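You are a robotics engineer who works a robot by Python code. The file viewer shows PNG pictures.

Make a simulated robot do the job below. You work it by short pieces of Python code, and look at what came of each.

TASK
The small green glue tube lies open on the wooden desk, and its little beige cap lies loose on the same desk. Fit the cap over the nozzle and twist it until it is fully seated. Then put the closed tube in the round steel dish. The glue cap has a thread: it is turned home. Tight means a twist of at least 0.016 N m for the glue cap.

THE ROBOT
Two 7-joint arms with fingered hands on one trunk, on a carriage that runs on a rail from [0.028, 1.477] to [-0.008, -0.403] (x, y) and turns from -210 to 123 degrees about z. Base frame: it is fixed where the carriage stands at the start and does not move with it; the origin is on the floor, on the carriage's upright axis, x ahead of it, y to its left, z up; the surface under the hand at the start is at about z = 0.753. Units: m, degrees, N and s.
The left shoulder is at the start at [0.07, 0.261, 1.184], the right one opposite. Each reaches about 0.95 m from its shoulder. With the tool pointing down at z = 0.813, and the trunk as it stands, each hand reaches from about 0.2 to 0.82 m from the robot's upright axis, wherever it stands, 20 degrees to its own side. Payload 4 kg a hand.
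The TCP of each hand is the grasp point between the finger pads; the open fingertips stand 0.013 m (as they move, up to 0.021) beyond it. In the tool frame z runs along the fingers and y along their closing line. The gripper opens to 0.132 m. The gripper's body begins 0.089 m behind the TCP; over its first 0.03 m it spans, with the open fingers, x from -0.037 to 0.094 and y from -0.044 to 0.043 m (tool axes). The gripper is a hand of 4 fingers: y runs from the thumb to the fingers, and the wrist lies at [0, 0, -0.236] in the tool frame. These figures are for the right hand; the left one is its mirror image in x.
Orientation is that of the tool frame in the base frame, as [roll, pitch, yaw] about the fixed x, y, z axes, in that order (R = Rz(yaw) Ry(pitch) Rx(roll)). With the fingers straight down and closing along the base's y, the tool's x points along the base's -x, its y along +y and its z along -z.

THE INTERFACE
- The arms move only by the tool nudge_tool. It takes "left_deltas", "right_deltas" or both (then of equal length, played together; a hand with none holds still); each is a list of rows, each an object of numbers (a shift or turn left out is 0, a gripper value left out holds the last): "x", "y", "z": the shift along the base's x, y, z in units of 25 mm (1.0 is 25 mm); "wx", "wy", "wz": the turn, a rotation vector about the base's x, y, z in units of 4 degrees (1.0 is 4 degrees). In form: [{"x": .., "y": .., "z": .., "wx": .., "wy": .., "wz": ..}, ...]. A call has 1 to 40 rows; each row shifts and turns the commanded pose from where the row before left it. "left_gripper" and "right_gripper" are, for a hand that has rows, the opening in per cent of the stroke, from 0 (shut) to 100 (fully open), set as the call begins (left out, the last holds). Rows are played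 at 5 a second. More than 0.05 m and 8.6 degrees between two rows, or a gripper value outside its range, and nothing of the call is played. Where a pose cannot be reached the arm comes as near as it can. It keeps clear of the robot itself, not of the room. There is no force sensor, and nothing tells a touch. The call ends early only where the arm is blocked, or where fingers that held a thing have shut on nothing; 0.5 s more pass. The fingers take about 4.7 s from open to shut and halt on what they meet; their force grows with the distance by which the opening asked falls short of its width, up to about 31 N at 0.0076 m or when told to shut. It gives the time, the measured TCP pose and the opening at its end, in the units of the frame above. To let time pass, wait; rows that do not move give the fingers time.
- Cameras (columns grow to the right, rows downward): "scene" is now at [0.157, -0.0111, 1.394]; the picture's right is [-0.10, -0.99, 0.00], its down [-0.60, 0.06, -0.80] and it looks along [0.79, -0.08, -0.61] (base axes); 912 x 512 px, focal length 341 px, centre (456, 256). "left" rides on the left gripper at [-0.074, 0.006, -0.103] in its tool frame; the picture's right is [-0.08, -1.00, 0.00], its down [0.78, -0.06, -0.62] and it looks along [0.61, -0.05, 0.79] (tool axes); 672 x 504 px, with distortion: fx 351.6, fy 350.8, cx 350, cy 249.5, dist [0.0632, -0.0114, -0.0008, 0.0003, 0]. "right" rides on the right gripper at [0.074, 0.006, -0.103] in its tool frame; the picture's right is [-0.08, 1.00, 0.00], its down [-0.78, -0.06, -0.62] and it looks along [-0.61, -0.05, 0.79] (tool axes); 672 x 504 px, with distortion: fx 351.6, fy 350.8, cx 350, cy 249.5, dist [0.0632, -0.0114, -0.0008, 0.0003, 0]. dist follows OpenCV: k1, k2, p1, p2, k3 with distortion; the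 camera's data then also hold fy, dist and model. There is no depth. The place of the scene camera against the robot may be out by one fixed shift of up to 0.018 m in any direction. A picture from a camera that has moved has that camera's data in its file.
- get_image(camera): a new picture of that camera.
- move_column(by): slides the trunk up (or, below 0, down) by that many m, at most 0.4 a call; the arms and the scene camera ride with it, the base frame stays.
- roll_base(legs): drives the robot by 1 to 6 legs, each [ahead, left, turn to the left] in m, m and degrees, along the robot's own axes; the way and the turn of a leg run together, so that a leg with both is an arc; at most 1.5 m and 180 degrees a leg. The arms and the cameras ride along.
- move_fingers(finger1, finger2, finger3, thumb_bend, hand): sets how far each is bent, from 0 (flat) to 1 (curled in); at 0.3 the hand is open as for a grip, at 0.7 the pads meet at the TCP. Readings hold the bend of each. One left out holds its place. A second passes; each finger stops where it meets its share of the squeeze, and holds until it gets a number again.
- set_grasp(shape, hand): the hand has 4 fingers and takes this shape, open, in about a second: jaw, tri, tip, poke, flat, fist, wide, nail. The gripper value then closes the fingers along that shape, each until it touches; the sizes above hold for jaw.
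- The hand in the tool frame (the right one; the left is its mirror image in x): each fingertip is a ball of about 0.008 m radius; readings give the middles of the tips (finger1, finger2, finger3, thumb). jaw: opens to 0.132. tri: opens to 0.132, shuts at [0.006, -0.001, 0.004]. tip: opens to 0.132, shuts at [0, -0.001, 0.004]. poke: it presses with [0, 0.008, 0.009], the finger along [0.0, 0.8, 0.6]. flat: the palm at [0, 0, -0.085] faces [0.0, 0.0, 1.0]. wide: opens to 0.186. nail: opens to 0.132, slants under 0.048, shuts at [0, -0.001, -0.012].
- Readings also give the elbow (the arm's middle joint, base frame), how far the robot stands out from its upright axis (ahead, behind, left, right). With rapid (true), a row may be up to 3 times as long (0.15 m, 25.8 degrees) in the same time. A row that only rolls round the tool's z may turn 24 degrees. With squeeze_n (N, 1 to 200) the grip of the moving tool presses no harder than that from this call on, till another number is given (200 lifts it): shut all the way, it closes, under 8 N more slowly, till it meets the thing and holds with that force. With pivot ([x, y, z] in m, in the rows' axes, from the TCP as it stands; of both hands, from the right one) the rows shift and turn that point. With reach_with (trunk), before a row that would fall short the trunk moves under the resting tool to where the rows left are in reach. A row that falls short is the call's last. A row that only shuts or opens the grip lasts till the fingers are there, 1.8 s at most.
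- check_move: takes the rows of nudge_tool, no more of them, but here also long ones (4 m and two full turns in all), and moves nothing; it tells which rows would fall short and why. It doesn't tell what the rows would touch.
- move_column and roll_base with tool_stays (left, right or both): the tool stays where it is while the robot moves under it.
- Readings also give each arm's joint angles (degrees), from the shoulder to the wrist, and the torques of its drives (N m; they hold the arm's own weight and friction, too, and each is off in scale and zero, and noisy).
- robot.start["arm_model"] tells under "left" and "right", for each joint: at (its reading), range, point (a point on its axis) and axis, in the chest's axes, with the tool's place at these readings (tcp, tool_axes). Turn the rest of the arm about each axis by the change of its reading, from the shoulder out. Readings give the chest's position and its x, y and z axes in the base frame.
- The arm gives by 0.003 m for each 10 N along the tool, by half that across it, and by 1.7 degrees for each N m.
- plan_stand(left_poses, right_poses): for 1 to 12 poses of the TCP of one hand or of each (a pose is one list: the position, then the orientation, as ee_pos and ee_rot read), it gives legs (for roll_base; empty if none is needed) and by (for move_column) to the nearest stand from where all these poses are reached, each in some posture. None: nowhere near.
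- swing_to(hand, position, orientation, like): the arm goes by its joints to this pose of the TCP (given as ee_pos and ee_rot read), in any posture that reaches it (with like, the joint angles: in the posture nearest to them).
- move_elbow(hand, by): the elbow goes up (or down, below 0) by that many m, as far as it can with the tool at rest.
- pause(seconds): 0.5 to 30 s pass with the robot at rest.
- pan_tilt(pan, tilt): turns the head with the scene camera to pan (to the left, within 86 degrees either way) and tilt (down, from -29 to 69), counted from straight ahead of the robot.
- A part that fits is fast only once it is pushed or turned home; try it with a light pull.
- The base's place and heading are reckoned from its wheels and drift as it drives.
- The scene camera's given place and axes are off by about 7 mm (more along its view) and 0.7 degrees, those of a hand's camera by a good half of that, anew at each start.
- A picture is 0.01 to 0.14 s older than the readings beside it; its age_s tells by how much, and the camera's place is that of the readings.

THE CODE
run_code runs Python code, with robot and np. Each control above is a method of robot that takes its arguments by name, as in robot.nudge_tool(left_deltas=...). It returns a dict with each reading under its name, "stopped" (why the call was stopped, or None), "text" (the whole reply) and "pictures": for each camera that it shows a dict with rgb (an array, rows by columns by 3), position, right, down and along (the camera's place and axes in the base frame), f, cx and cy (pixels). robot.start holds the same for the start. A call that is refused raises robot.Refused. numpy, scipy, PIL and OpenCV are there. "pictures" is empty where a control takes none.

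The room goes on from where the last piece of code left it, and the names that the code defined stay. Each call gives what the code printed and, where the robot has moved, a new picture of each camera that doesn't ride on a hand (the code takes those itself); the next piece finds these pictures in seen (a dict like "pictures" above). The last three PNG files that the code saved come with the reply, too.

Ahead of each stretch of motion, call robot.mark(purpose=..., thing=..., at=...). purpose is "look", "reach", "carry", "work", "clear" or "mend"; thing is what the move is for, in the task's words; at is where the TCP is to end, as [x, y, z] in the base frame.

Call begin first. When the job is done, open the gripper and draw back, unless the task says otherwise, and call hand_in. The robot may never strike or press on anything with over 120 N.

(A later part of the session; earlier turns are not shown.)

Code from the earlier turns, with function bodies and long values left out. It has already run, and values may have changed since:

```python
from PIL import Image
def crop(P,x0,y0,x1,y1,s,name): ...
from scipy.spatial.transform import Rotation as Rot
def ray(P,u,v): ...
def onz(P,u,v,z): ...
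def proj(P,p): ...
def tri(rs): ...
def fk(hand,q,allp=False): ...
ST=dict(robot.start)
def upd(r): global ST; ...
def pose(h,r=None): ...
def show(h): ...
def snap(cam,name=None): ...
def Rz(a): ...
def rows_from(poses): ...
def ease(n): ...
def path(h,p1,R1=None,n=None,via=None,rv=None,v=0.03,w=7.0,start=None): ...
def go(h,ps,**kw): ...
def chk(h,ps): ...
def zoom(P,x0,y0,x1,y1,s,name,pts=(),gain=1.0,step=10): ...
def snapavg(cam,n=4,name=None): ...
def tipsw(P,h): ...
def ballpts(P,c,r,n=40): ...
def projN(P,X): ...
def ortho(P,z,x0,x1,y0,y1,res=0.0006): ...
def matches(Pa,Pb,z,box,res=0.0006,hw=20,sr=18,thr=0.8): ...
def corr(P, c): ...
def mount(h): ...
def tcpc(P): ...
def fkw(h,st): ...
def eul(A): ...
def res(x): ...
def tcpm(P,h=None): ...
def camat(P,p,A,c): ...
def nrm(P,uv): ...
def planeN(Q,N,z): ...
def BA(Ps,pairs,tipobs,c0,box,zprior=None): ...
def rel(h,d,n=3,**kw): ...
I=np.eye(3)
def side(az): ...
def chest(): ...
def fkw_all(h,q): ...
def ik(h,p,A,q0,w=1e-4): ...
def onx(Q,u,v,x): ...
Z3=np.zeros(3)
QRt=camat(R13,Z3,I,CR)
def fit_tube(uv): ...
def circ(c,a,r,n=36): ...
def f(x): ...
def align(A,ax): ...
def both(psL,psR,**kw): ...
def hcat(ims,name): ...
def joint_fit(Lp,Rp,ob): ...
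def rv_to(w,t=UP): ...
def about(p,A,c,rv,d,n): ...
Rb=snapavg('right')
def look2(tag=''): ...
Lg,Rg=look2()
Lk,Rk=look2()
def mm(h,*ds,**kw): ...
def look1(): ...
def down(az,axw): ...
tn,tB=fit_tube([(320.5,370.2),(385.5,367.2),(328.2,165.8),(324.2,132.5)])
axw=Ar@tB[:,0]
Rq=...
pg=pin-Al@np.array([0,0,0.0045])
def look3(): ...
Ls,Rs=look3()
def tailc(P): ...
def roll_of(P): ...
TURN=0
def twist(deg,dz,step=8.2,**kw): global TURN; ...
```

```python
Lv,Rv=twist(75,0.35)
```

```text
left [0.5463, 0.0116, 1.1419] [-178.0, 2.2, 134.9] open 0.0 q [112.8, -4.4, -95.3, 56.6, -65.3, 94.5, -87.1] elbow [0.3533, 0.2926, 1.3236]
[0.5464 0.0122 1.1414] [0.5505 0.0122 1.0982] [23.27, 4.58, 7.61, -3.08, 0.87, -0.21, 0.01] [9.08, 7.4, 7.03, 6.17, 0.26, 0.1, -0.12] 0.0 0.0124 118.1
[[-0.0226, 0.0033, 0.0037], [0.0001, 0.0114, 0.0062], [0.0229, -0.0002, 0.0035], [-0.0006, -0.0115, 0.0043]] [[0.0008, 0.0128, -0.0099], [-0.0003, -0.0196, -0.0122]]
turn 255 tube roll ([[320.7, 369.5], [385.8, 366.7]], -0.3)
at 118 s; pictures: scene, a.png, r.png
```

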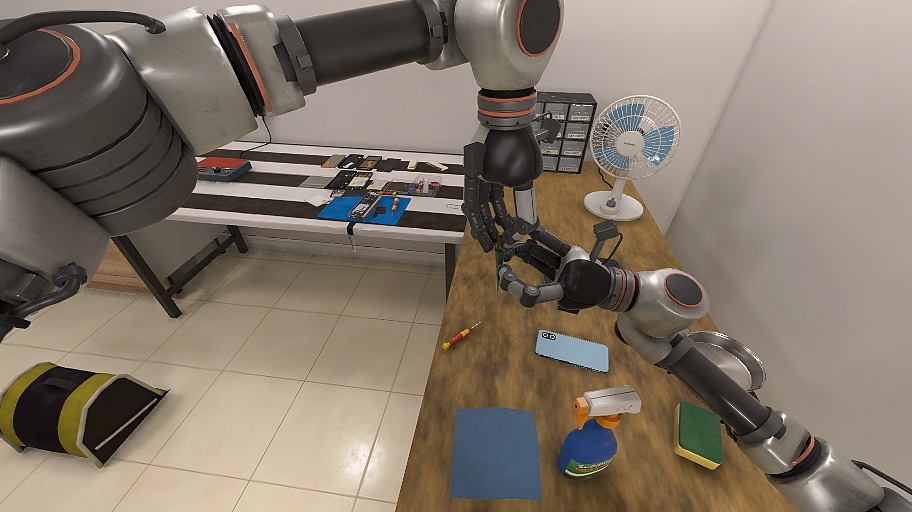

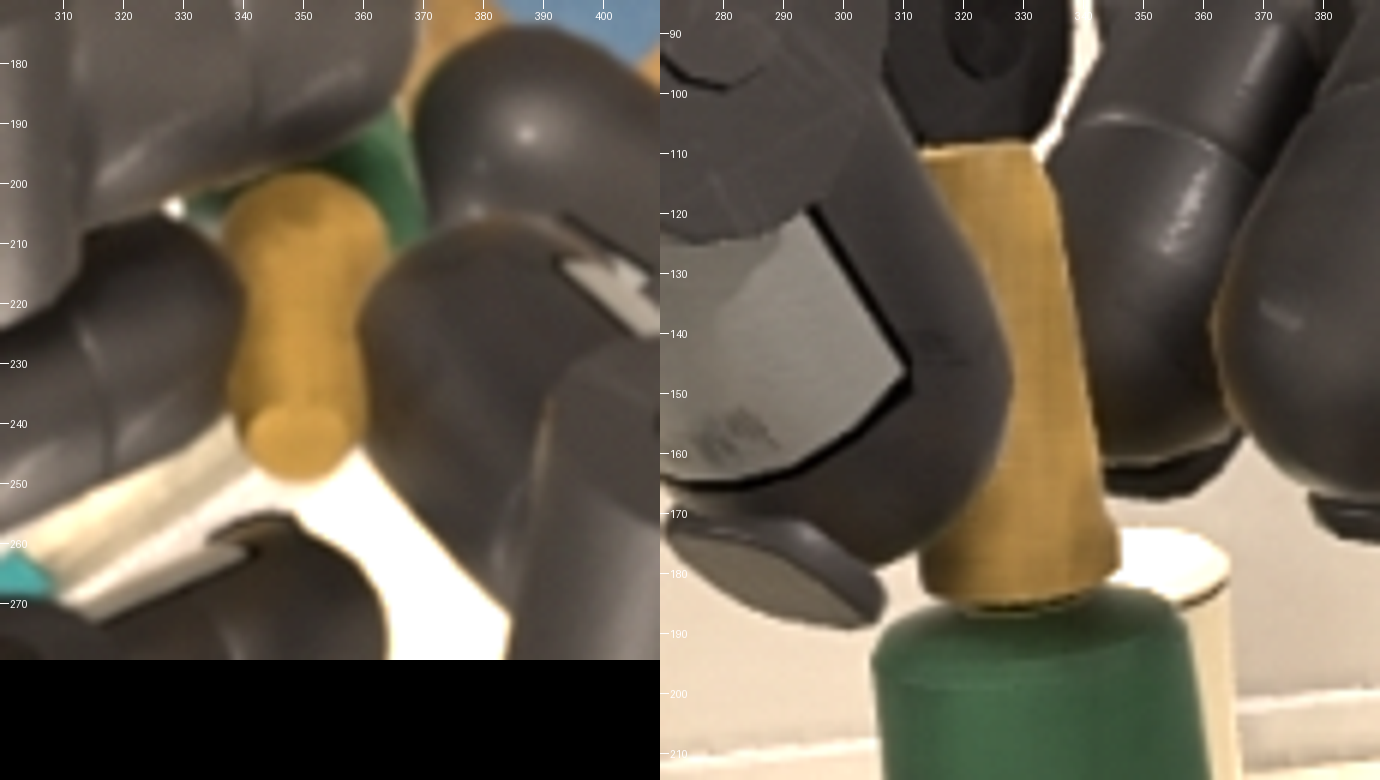

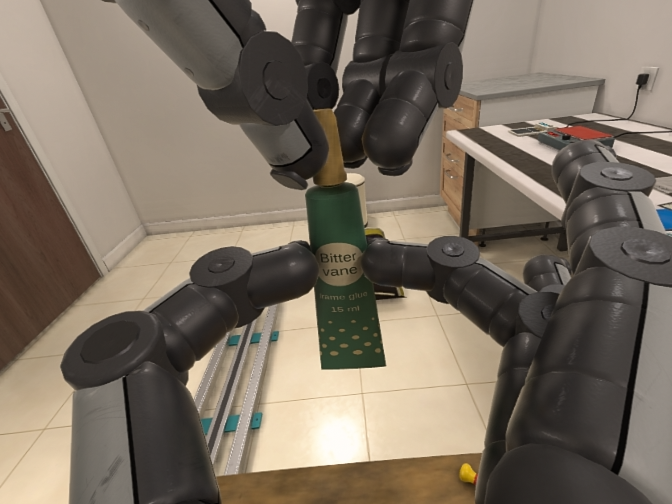

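```python
Lw,Rw=twist(78,0.9)
```

```text
left [0.5474, 0.0131, 1.1406] [178.3, 2.3, 56.8] open 0.0 q [109.9, -4.4, -89.8, 56.2, -70.7, 97.4, -164.1] elbow [0.3587, 0.2911, 1.3093]
[0.5475 0.0132 1.1408] [0.5504 0.0121 1.0979] [22.77, 4.09, 7.51, -1.79, 0.99, 0.01, 0.04] [8.88, 7.45, 7.85, 5.88, 0.5, -0.27, -0.12] 0.0 0.0124 120.5
[[-0.0225, 0.003, 0.0039], [0.0, 0.0114, 0.0058], [0.0231, -0.0012, 0.0042], [-0.0006, -0.0115, 0.0043]] [[0.0001, 0.0124, -0.0109], [-0.0003, -0.0196, -0.0122]]
turn 333 tube roll ([[319.2, 368.1], [383.6, 365.8]], -0.8)
at 120 s; pictures: scene, a.png, r.png
```

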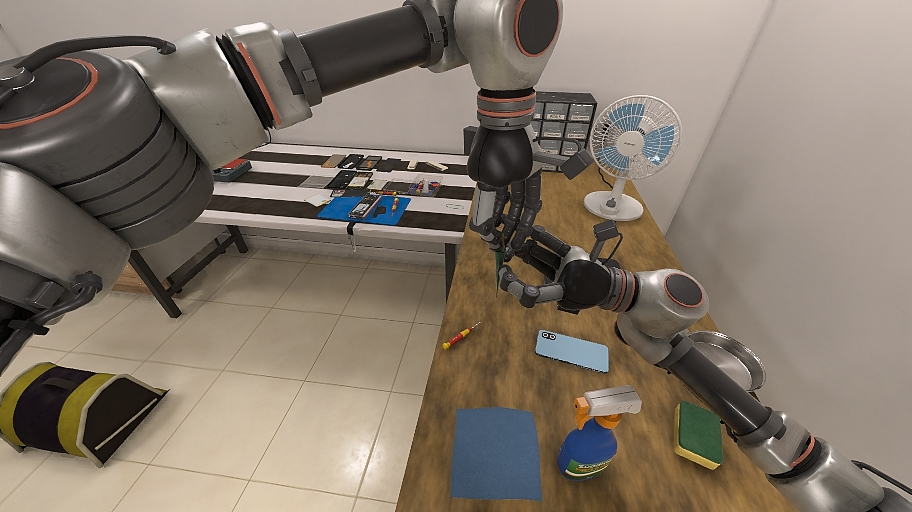

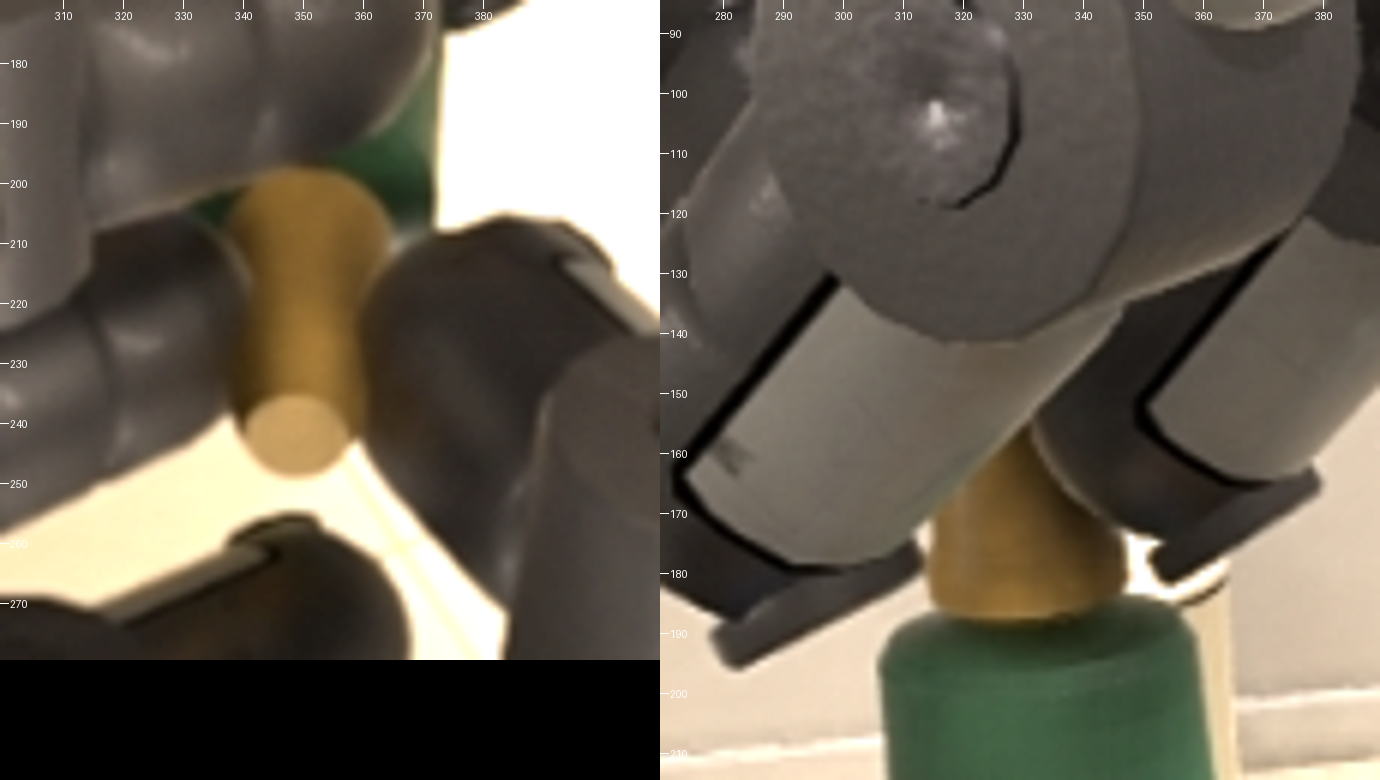

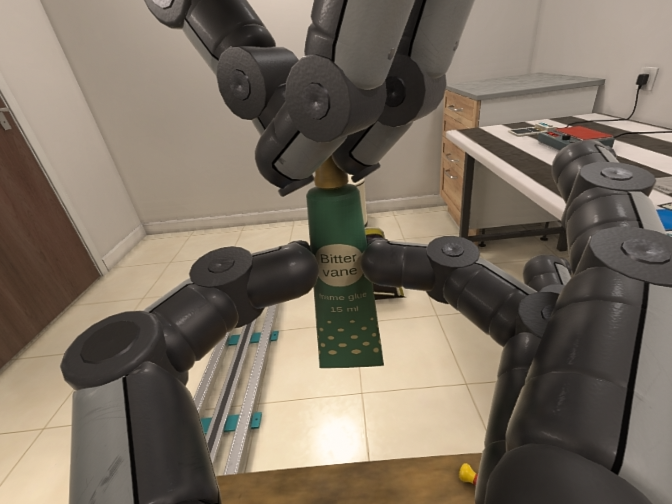

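```python
r=upd(robot.nudge_tool(left_deltas=[{}],left_gripper=18)); show('left')
Lx=snapavg('left'); Rx=snapavg('right'); print(roll_of(Rx),ST['left_fingertips'])
p,A=tcpm(Lx); zt=A[:,2]
rows=[dict(zip(['wx','wy','wz'],[float(v) for v in -zt*d/4])) for d in [10]+[20]*14+[10]]
try:
    r=upd(robot.nudge_tool(left_deltas=rows)); show('left')
except robot.Refused as ex: print('refused',ex)
Ly,Ry=look3(); print(roll_of(Ry)); Image.fromarray(Ry['rgb']).save('r.png')
hcat([zoom(P_,295,95,365,210,6,None,gain=1.6) for P_ in (Rq,Rv,Rx)],'b.png')
```

```text
left [0.5473, 0.0134, 1.1407] [178.0, 2.5, 56.8] open 0.0242 q [109.8, -4.3, -89.7, 56.4, -70.8, 97.3, -163.9] elbow [0.3572, 0.295, 1.3098]
([[318.9, 370.1], [383.6, 368.2]], -1.2) [[-0.0233, 0.0184, 0.0058], [-0.0003, 0.02, 0.0048], [0.023, 0.0188, 0.0047], [0.0001, -0.0212, 0.0026]]
left [0.5467, 0.0141, 1.1396] [177.0, -0.4, -3.1] open 0.0242 q [126.8, -6.7, -121.6, 60.6, -38.4, 80.8, 126.4] elbow [0.3207, 0.2735, 1.3924]
[0.5463 0.0136 1.1393] [0.5504 0.0123 1.0977] [22.49, 6.07, 5.22, -4.96, 0.93, 0.03, 0.04] [9.45, 8.0, 8.37, 6.22, 0.52, -0.21, -0.14] 0.0242 0.0124 125.8
[[-0.0233, 0.0184, 0.0058], [-0.0003, 0.02, 0.0048], [0.0234, 0.0199, 0.0049], [0.0001, -0.0212, 0.0026]] [[0.0001, 0.0124, -0.0109], [-0.0003, -0.0196, -0.0122]]
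([[318.9, 370.1], [383.6, 368.2]], -1.2)
at 126 s; pictures: scene, a.png, r.png, b.png
```

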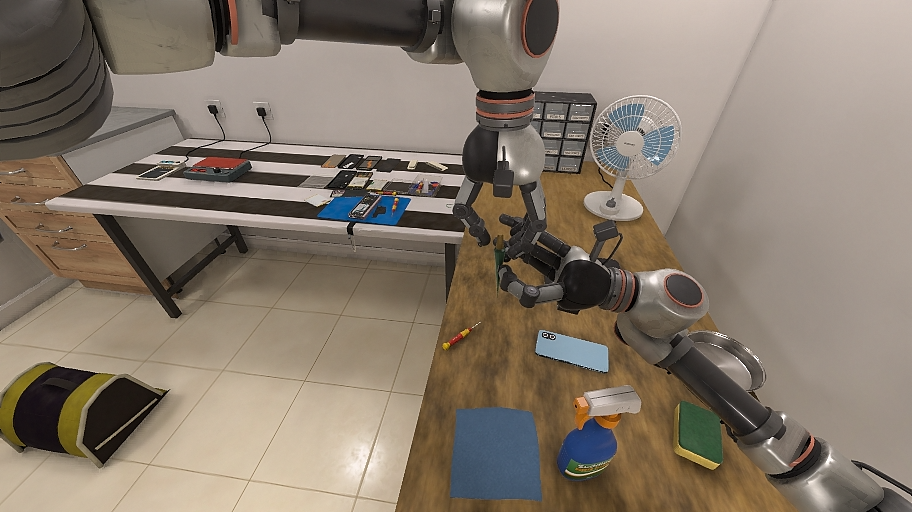

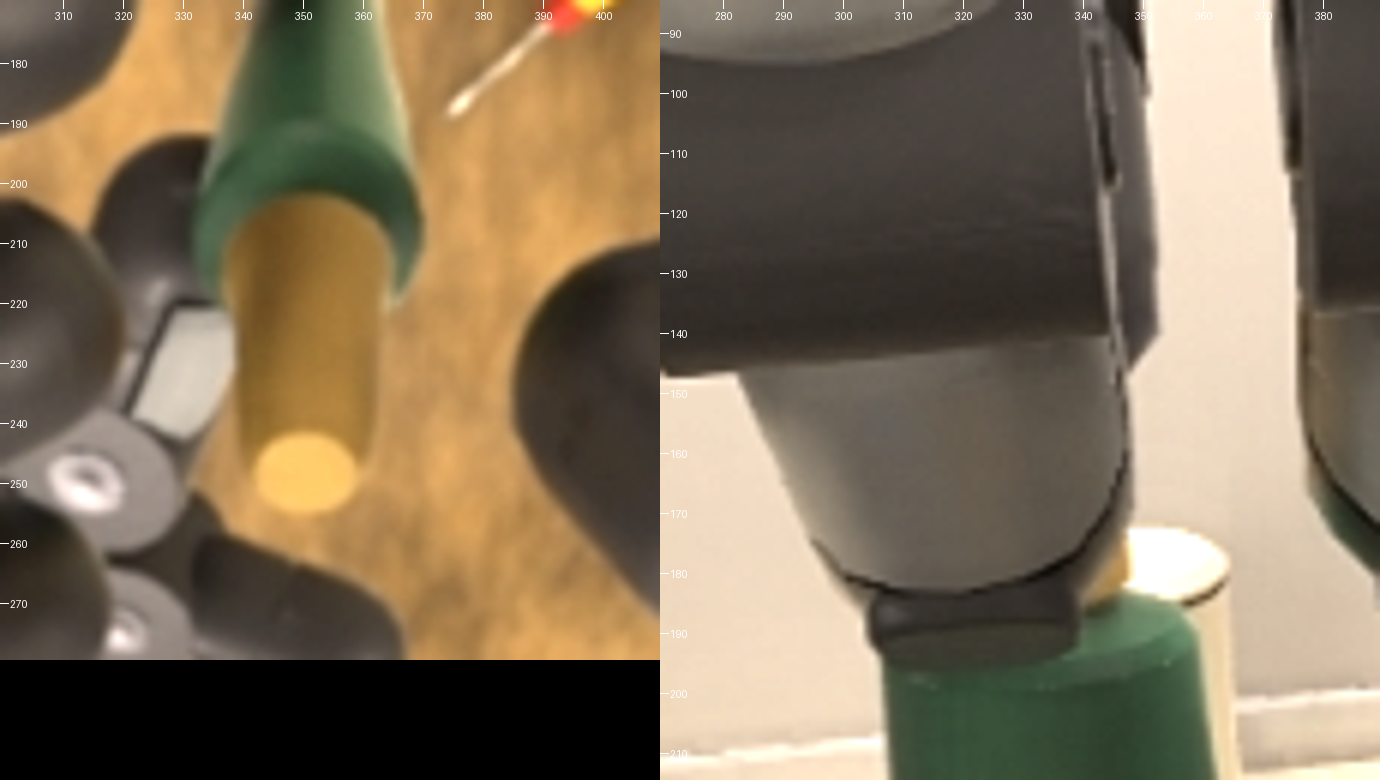

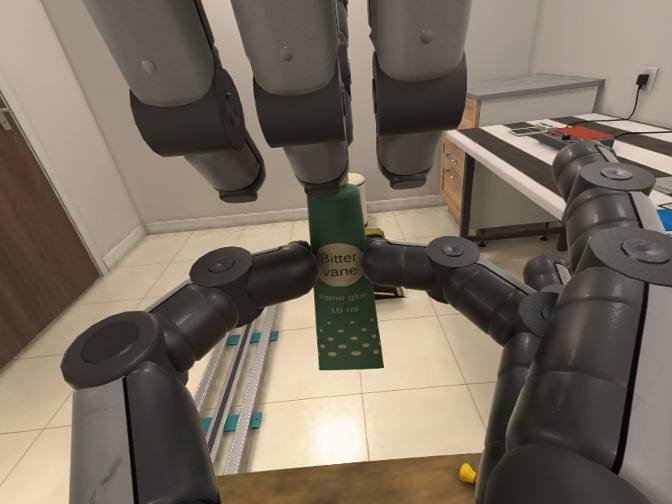

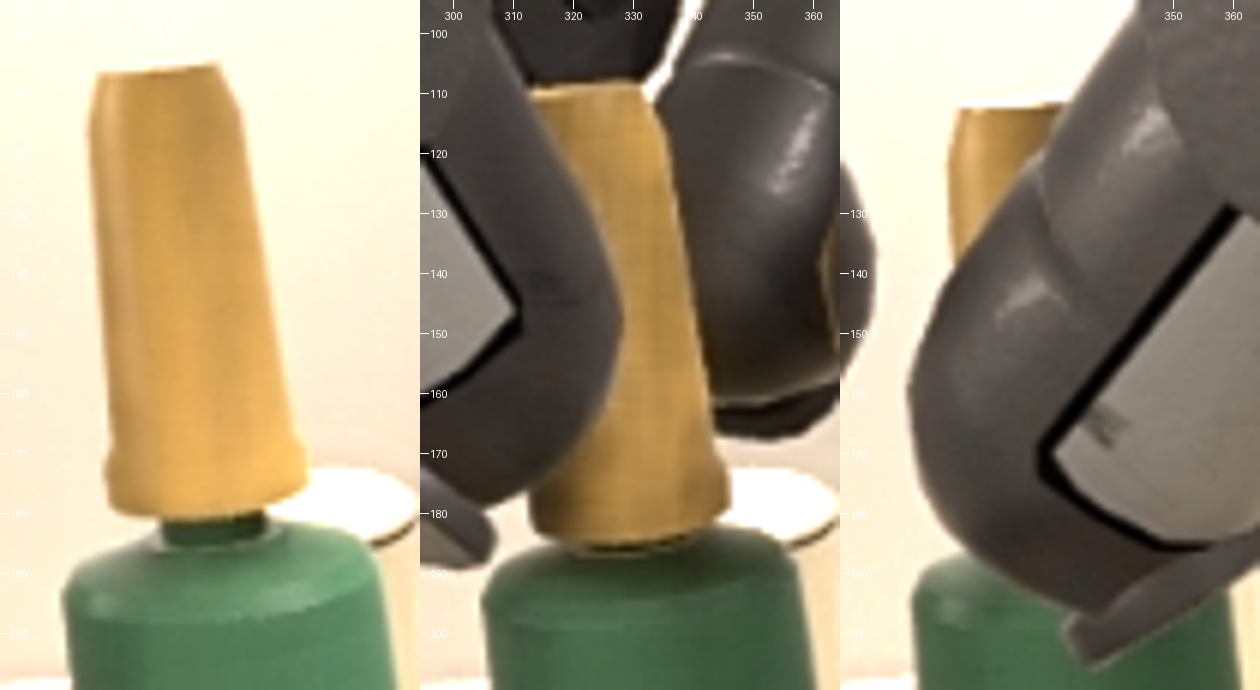

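```python
go('left',[(Z3,I)]+[(np.array([1.4,-0.1,0.0])*1e-3,I)]*5,left_gripper=0,squeeze_n=7.9)
Lz,Rz_=look3(); print(roll_of(Rz_))
```

```text
left [0.5478, 0.0145, 1.1387] [177.0, -0.4, -3.0] open 0.0034 q [126.6, -6.8, -121.6, 60.2, -38.4, 80.8, 126.3] elbow [0.3209, 0.2716, 1.3914]
[0.5479 0.0136 1.1386] [0.5504 0.0122 1.098 ] [21.63, 6.19, 5.25, -4.9, 0.9, -0.01, 0.06] [9.79, 7.68, 8.28, 5.54, 0.63, -0.23, -0.06] 0.0034 0.0124 127.3
[[-0.0234, 0.006, 0.0043], [-0.0002, 0.01, 0.0059], [0.0227, 0.0043, 0.0051], [0.0001, -0.014, 0.0031]] [[0.0001, 0.0124, -0.0109], [-0.0003, -0.0196, -0.0122]]
([[318.6, 374.7], [384.5, 372.8]], -1.2)
at 127 s; pictures: scene, a.png
```

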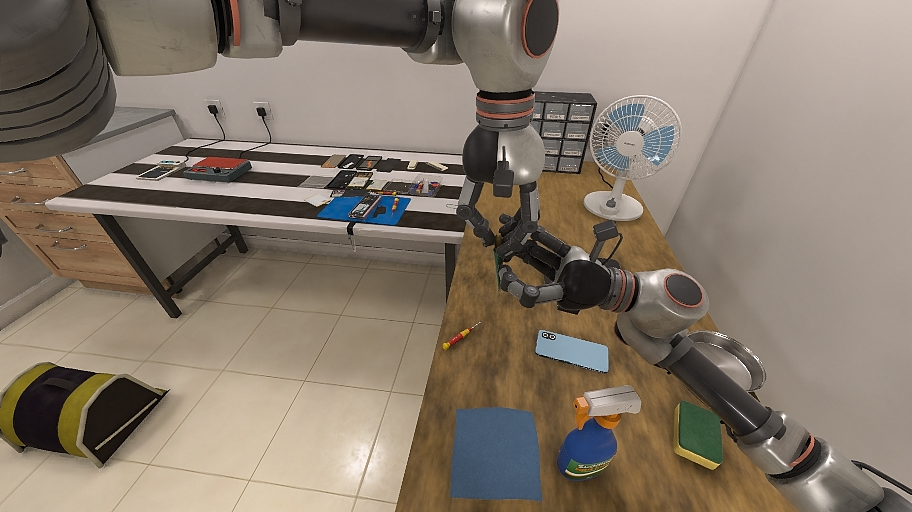

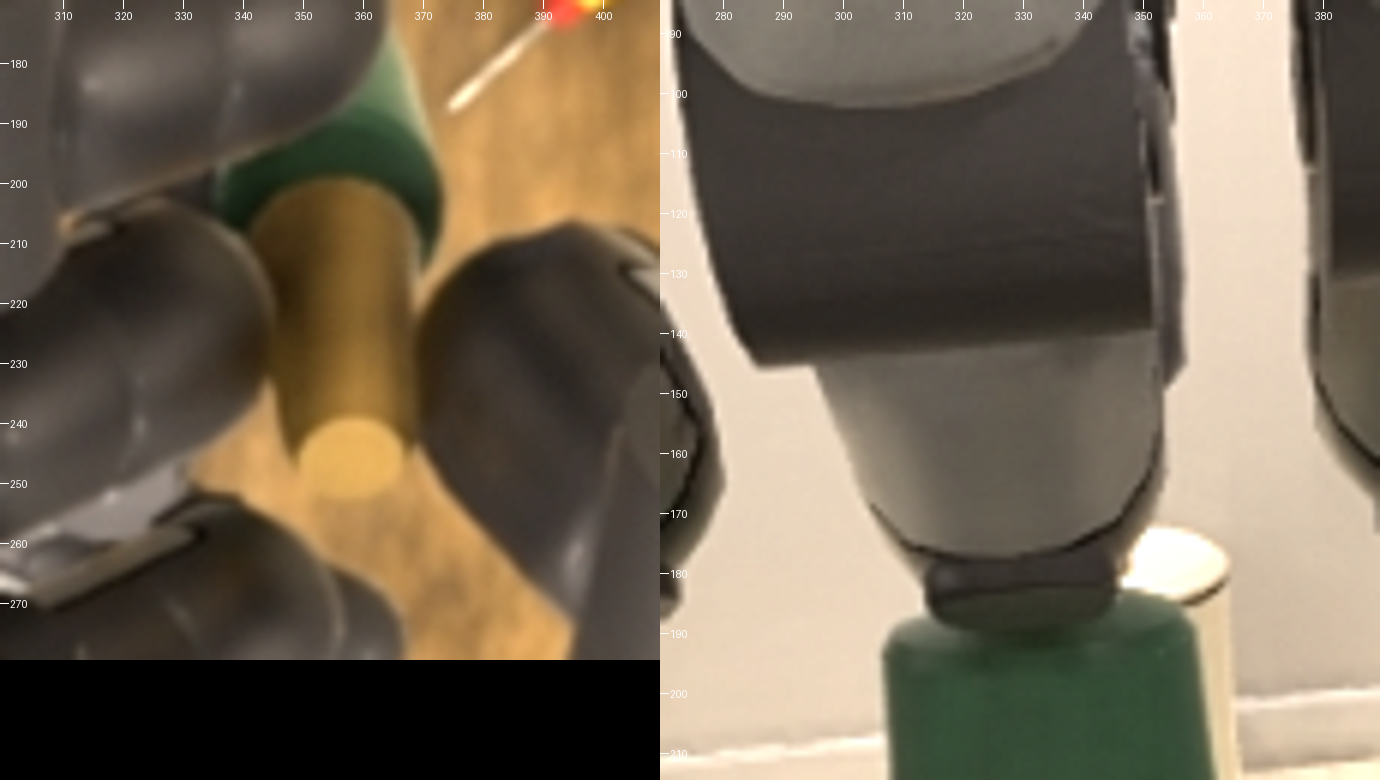

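```python
def twist(deg,dz,py=0.0,sh=(0,0),step=8.2,**kw):
    global TURN
    p,A=pose('left'); A=Rot.from_matrix([A,fkw('left',ST)[1]]).mean().as_matrix(); c=p+A@np.array([0,py*1e-3,0.0045]); n=int(np.ceil(abs(deg)/step))
    d=(-axw*dz+np.array([sh[0],sh[1],0]))*1e-3
    ps=[(c+Rot.from_rotvec(-axw*np.radians(deg)*s).as_matrix()@(p-c)+d*s,Rot.from_rotvec(-axw*np.radians(deg)*s).as_matrix()@A) for s in np.linspace(0,1,n+1)]
    go('left',ps,**kw); TURN+=deg
    Lp,Rp=look3(); Image.fromarray(Rp['rgb']).save('r.png')
    try: print('turn',TURN,'tube roll',roll_of(Rp))
    except Exception as ex: print(ex)
    return Lp,Rp
L20,R20=twist(57,0.0,py=-1.0,sh=(0,-1.0))
```

```text
left [0.5473, 0.0139, 1.139] [178.6, -3.1, -60.2] open 0.0028 q [121.8, -5.2, -112.5, 58.9, -48.1, 85.1, 73.0] elbow [0.3331, 0.2829, 1.3694]
[0.5472 0.0131 1.1389] [0.5505 0.0123 1.0982] [22.88, 6.39, 6.86, -4.34, 0.9, -0.07, 0.0] [8.87, 7.51, 7.15, 4.56, 0.34, -0.09, -0.05] 0.0028 0.0124 129.1
[[-0.0229, 0.0045, 0.0028], [-0.0013, 0.0114, 0.0058], [0.0232, 0.001, 0.0029], [-0.0004, -0.011, 0.0025]] [[0.0001, 0.0124, -0.0109], [-0.0003, -0.0196, -0.0122]]
turn 390 tube roll ([[322.4, 369.4], [387.1, 365.6]], 1.0)
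at 129 s; pictures: scene, a.png, r.png
```

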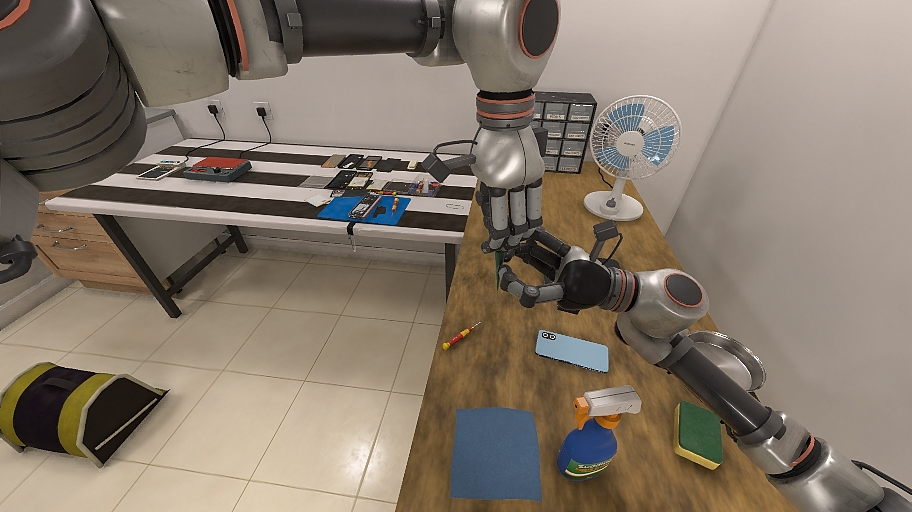

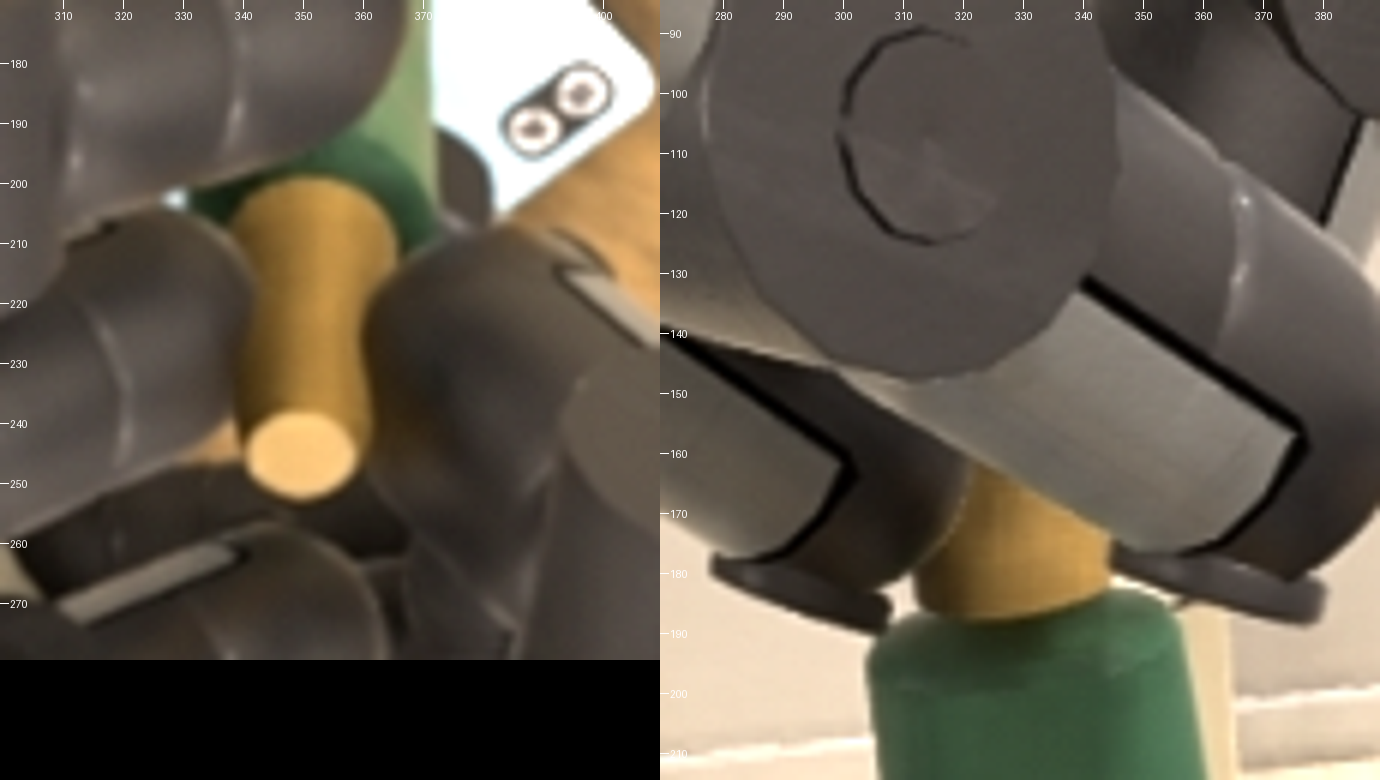

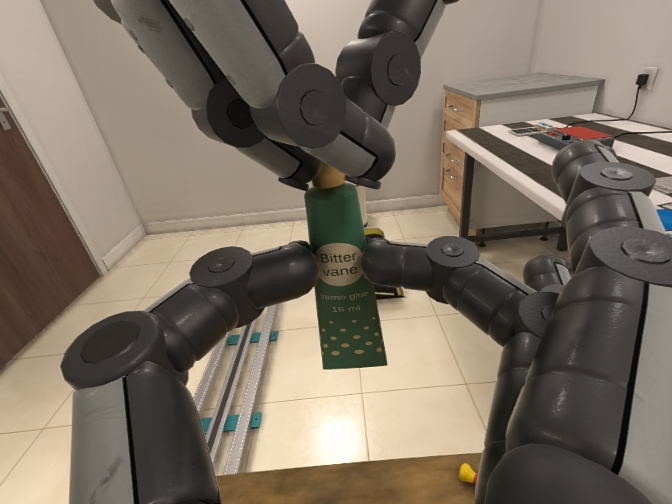

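```python
L21,R21=twist(49,0.25,py=0.5,sh=(0.4,0))
```

```text
left [0.5476, 0.0121, 1.139] [-178.7, -2.9, -109.0] open 0.0028 q [118.8, -4.8, -107.0, 57.9, -53.7, 88.0, 26.2] elbow [0.3415, 0.2881, 1.355]
[0.5468 0.0126 1.1392] [0.5493 0.0133 1.0979] [23.39, 6.05, 6.95, -4.49, 0.78, -0.21, 0.09] [9.0, 7.83, 7.08, 5.51, 0.18, 0.05, 0.01] 0.0028 0.0125 130.6
[[-0.0229, 0.0045, 0.0028], [-0.0013, 0.0114, 0.0058], [0.0232, 0.001, 0.0029], [-0.0004, -0.011, 0.0025]] [[0.0001, 0.0124, -0.0109], [-0.0003, -0.0196, -0.0122]]
turn 439 tube roll ([[321.8, 369.0], [386.5, 365.4]], 0.8)
at 131 s; pictures: scene, a.png, r.png
```

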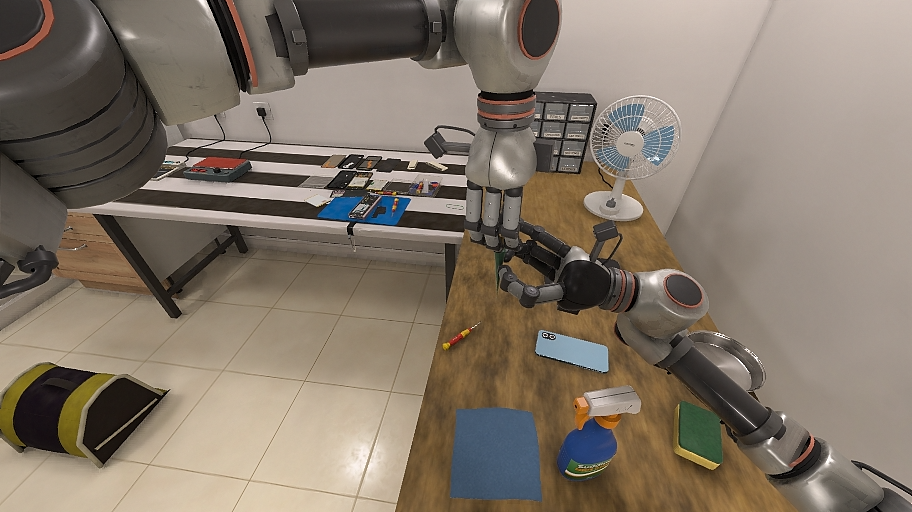

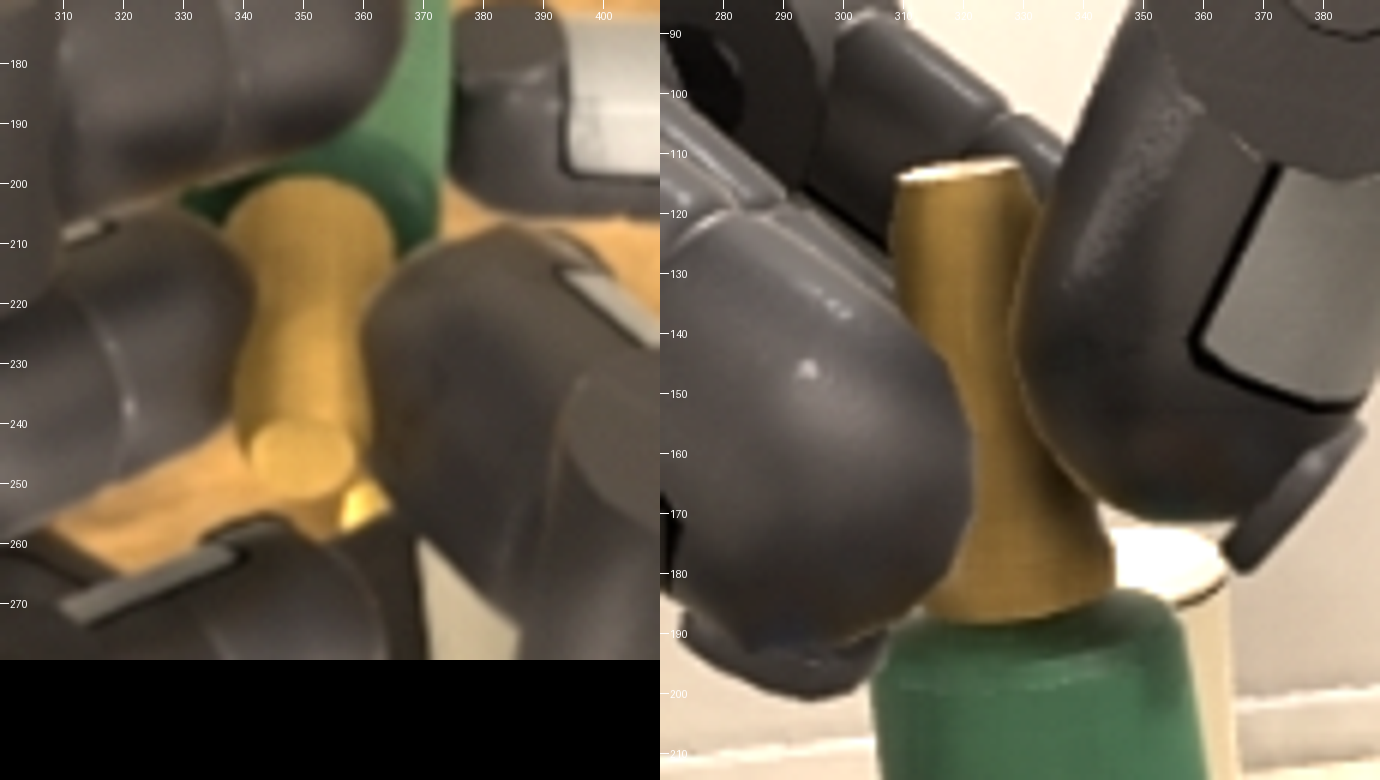

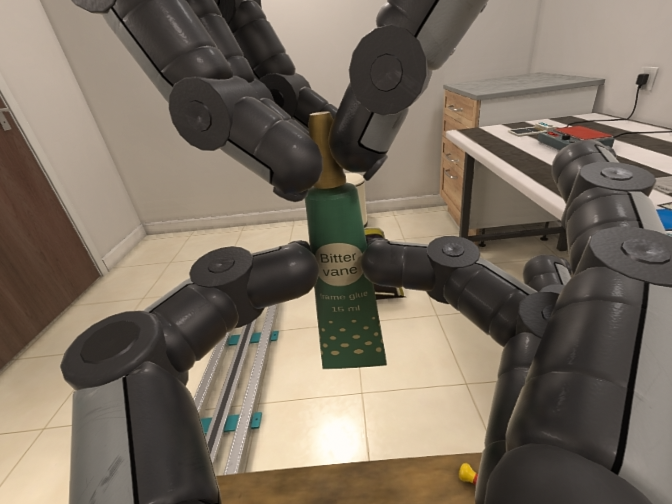

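```python
L22,R22=twist(45,0.8,py=0.6,sh=(0.4,0))
```

```text
left [0.5481, 0.012, 1.1391] [-177.3, -1.1, -154.0] open 0.0014 q [115.8, -4.7, -101.5, 56.8, -59.4, 91.2, -17.5] elbow [0.3497, 0.2901, 1.3383]
[0.5475 0.0124 1.1393] [0.5492 0.0133 1.098 ] [23.35, 4.38, 6.55, -3.78, 0.85, -0.34, 0.05] [8.92, 7.58, 7.53, 5.94, 0.29, 0.18, -0.09] 0.0014 0.0125 132.1
[[-0.0225, 0.0051, 0.0042], [0.0006, 0.0101, 0.006], [0.0232, 0.001, 0.0029], [-0.0004, -0.011, 0.0025]] [[0.0001, 0.0124, -0.0109], [-0.0003, -0.0196, -0.0122]]
turn 484 tube roll ([[319.1, 368.8], [383.5, 366.5]], -0.8)
at 132 s; pictures: scene, a.png, r.png
```

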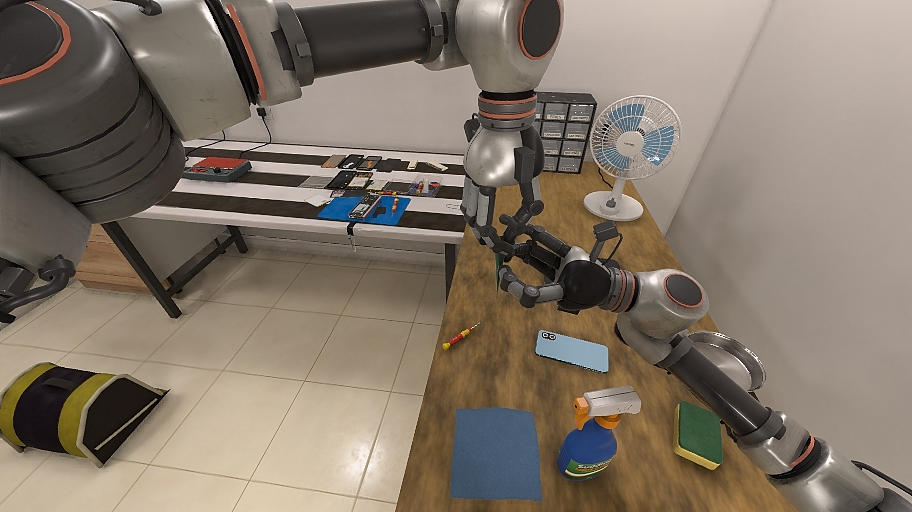

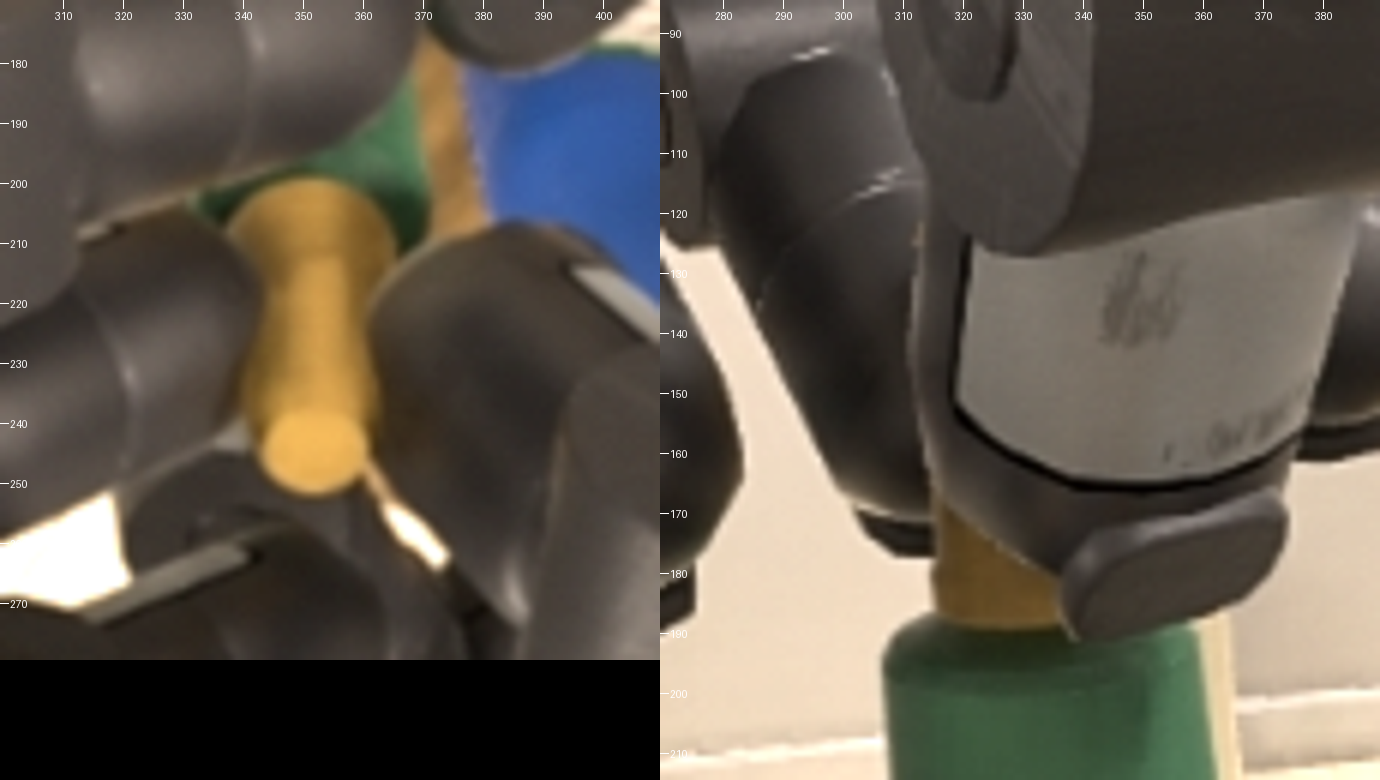

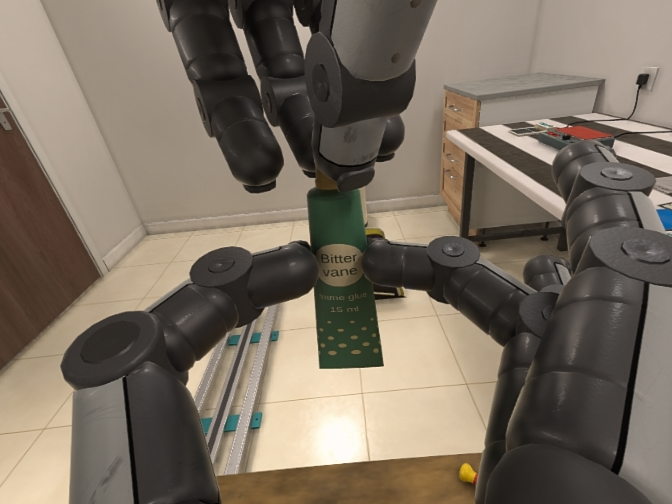

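```python
L23,R23=twist(40,0.4,py=0.2,sh=(-0.3,0.2))
```

```text
left [0.5464, 0.0131, 1.139] [-177.3, 1.1, 166.0] open 0.0013 q [114.4, -4.4, -98.5, 57.2, -62.4, 92.4, -56.4] elbow [0.3495, 0.292, 1.3304]
[0.5466 0.0125 1.139 ] [0.5488 0.0135 1.0984] [24.17, 4.63, 7.49, -2.78, 0.99, -0.17, 0.0] [8.97, 7.12, 7.18, 5.25, 0.2, -0.18, 0.0] 0.0013 0.0125 133.5
[[-0.0225, 0.0051, 0.0042], [0.0006, 0.0101, 0.006], [0.0232, 0.001, 0.0029], [0.0009, -0.0119, 0.003]] [[0.0001, 0.0124, -0.0109], [-0.0003, -0.0196, -0.0122]]
turn 524 tube roll ([[319.1, 366.4], [383.2, 365.1]], -1.9)
at 134 s; pictures: scene, a.png, r.png
```

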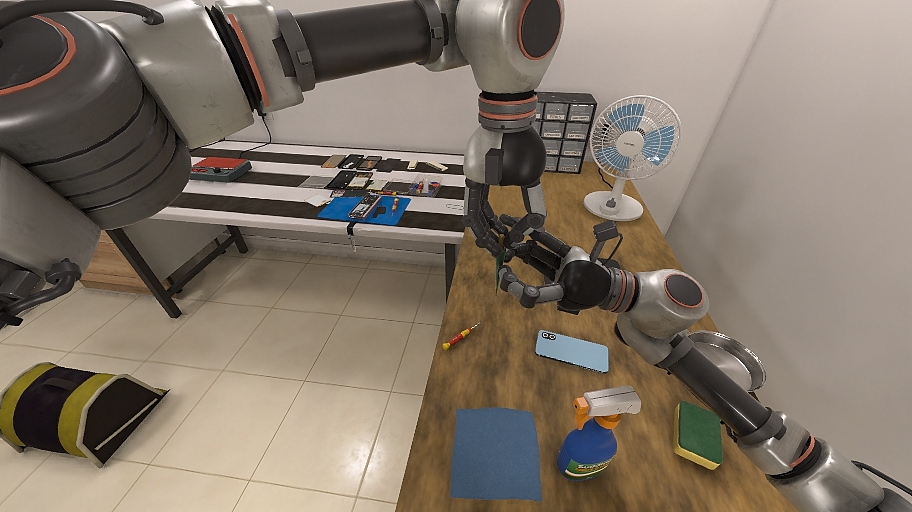

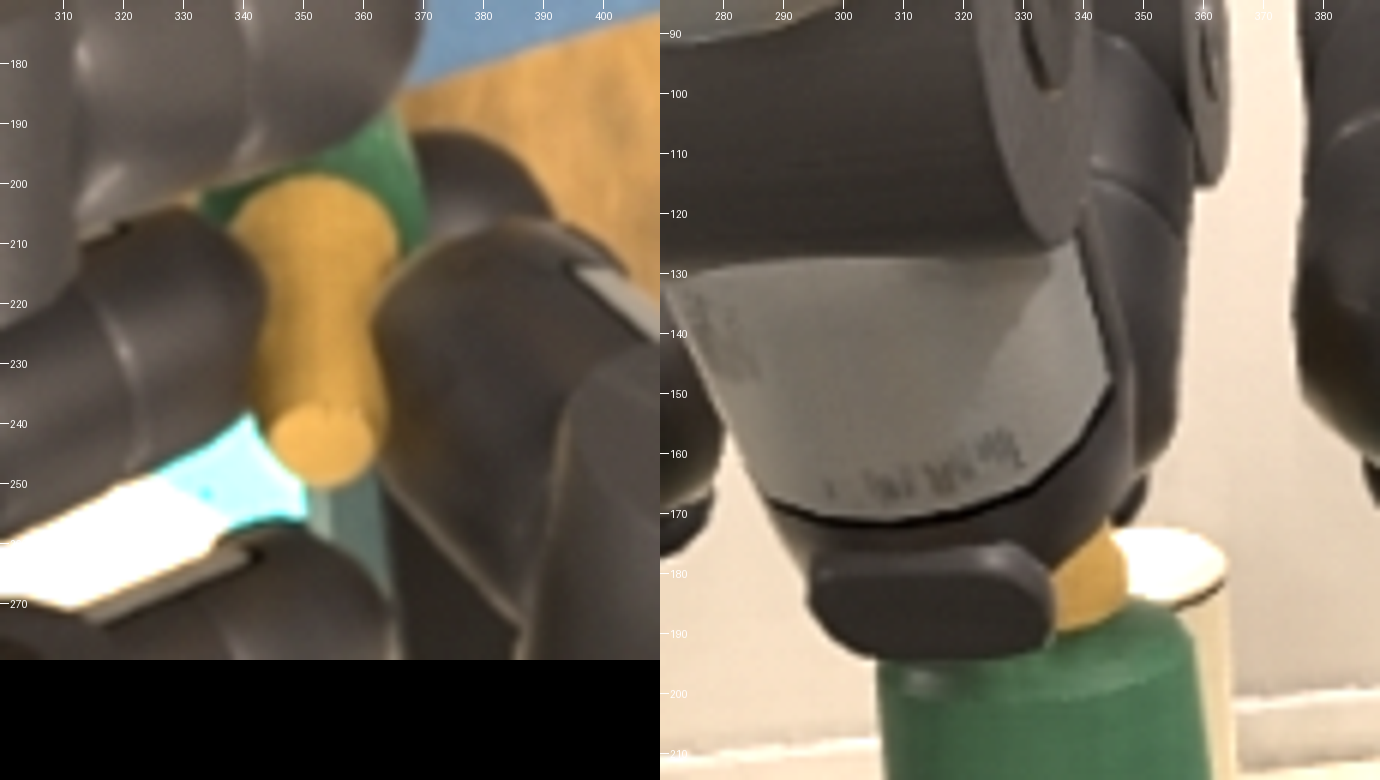

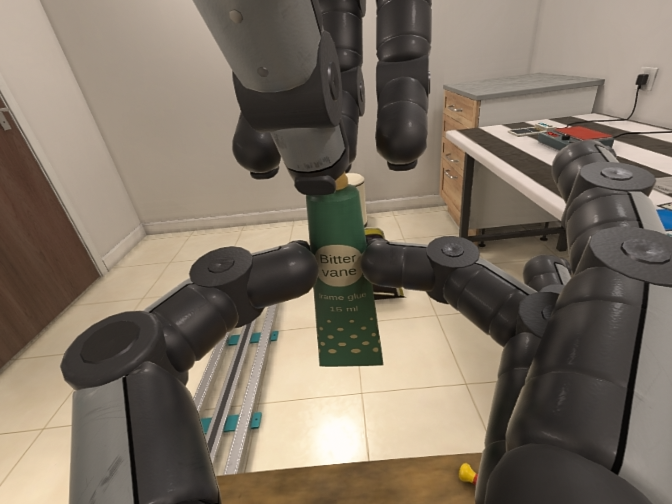

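```python
L24,R24=twist(30,0.5,py=0.0,sh=(0,0.5),step=6)
hcat([zoom(P_,295,95,365,210,6,None,gain=1.6) for P_ in (Rv,R21,R24)],'b.png')
```

```text
left [0.5472, 0.0119, 1.1389] [-177.8, 2.4, 136.0] open 0.0013 q [112.5, -4.2, -95.3, 57.0, -65.4, 94.0, -85.8] elbow [0.3537, 0.2926, 1.3234]
[0.5468 0.0125 1.1387] [0.5491 0.0135 1.0978] [23.11, 3.55, 7.35, -3.01, 0.96, -0.15, 0.05] [9.95, 6.74, 8.21, 5.98, 0.44, -0.04, -0.02] 0.0013 0.0125 135.0
[[-0.0225, 0.0051, 0.0042], [0.0006, 0.0101, 0.006], [0.0232, 0.001, 0.0029], [0.0009, -0.0119, 0.003]] [[0.0001, 0.0124, -0.0109], [-0.0003, -0.0196, -0.0122]]
turn 554 tube roll ([[317.3, 365.2], [381.5, 367.5]], -6.1)
at 135 s; pictures: scene, a.png, r.png, b.png
```

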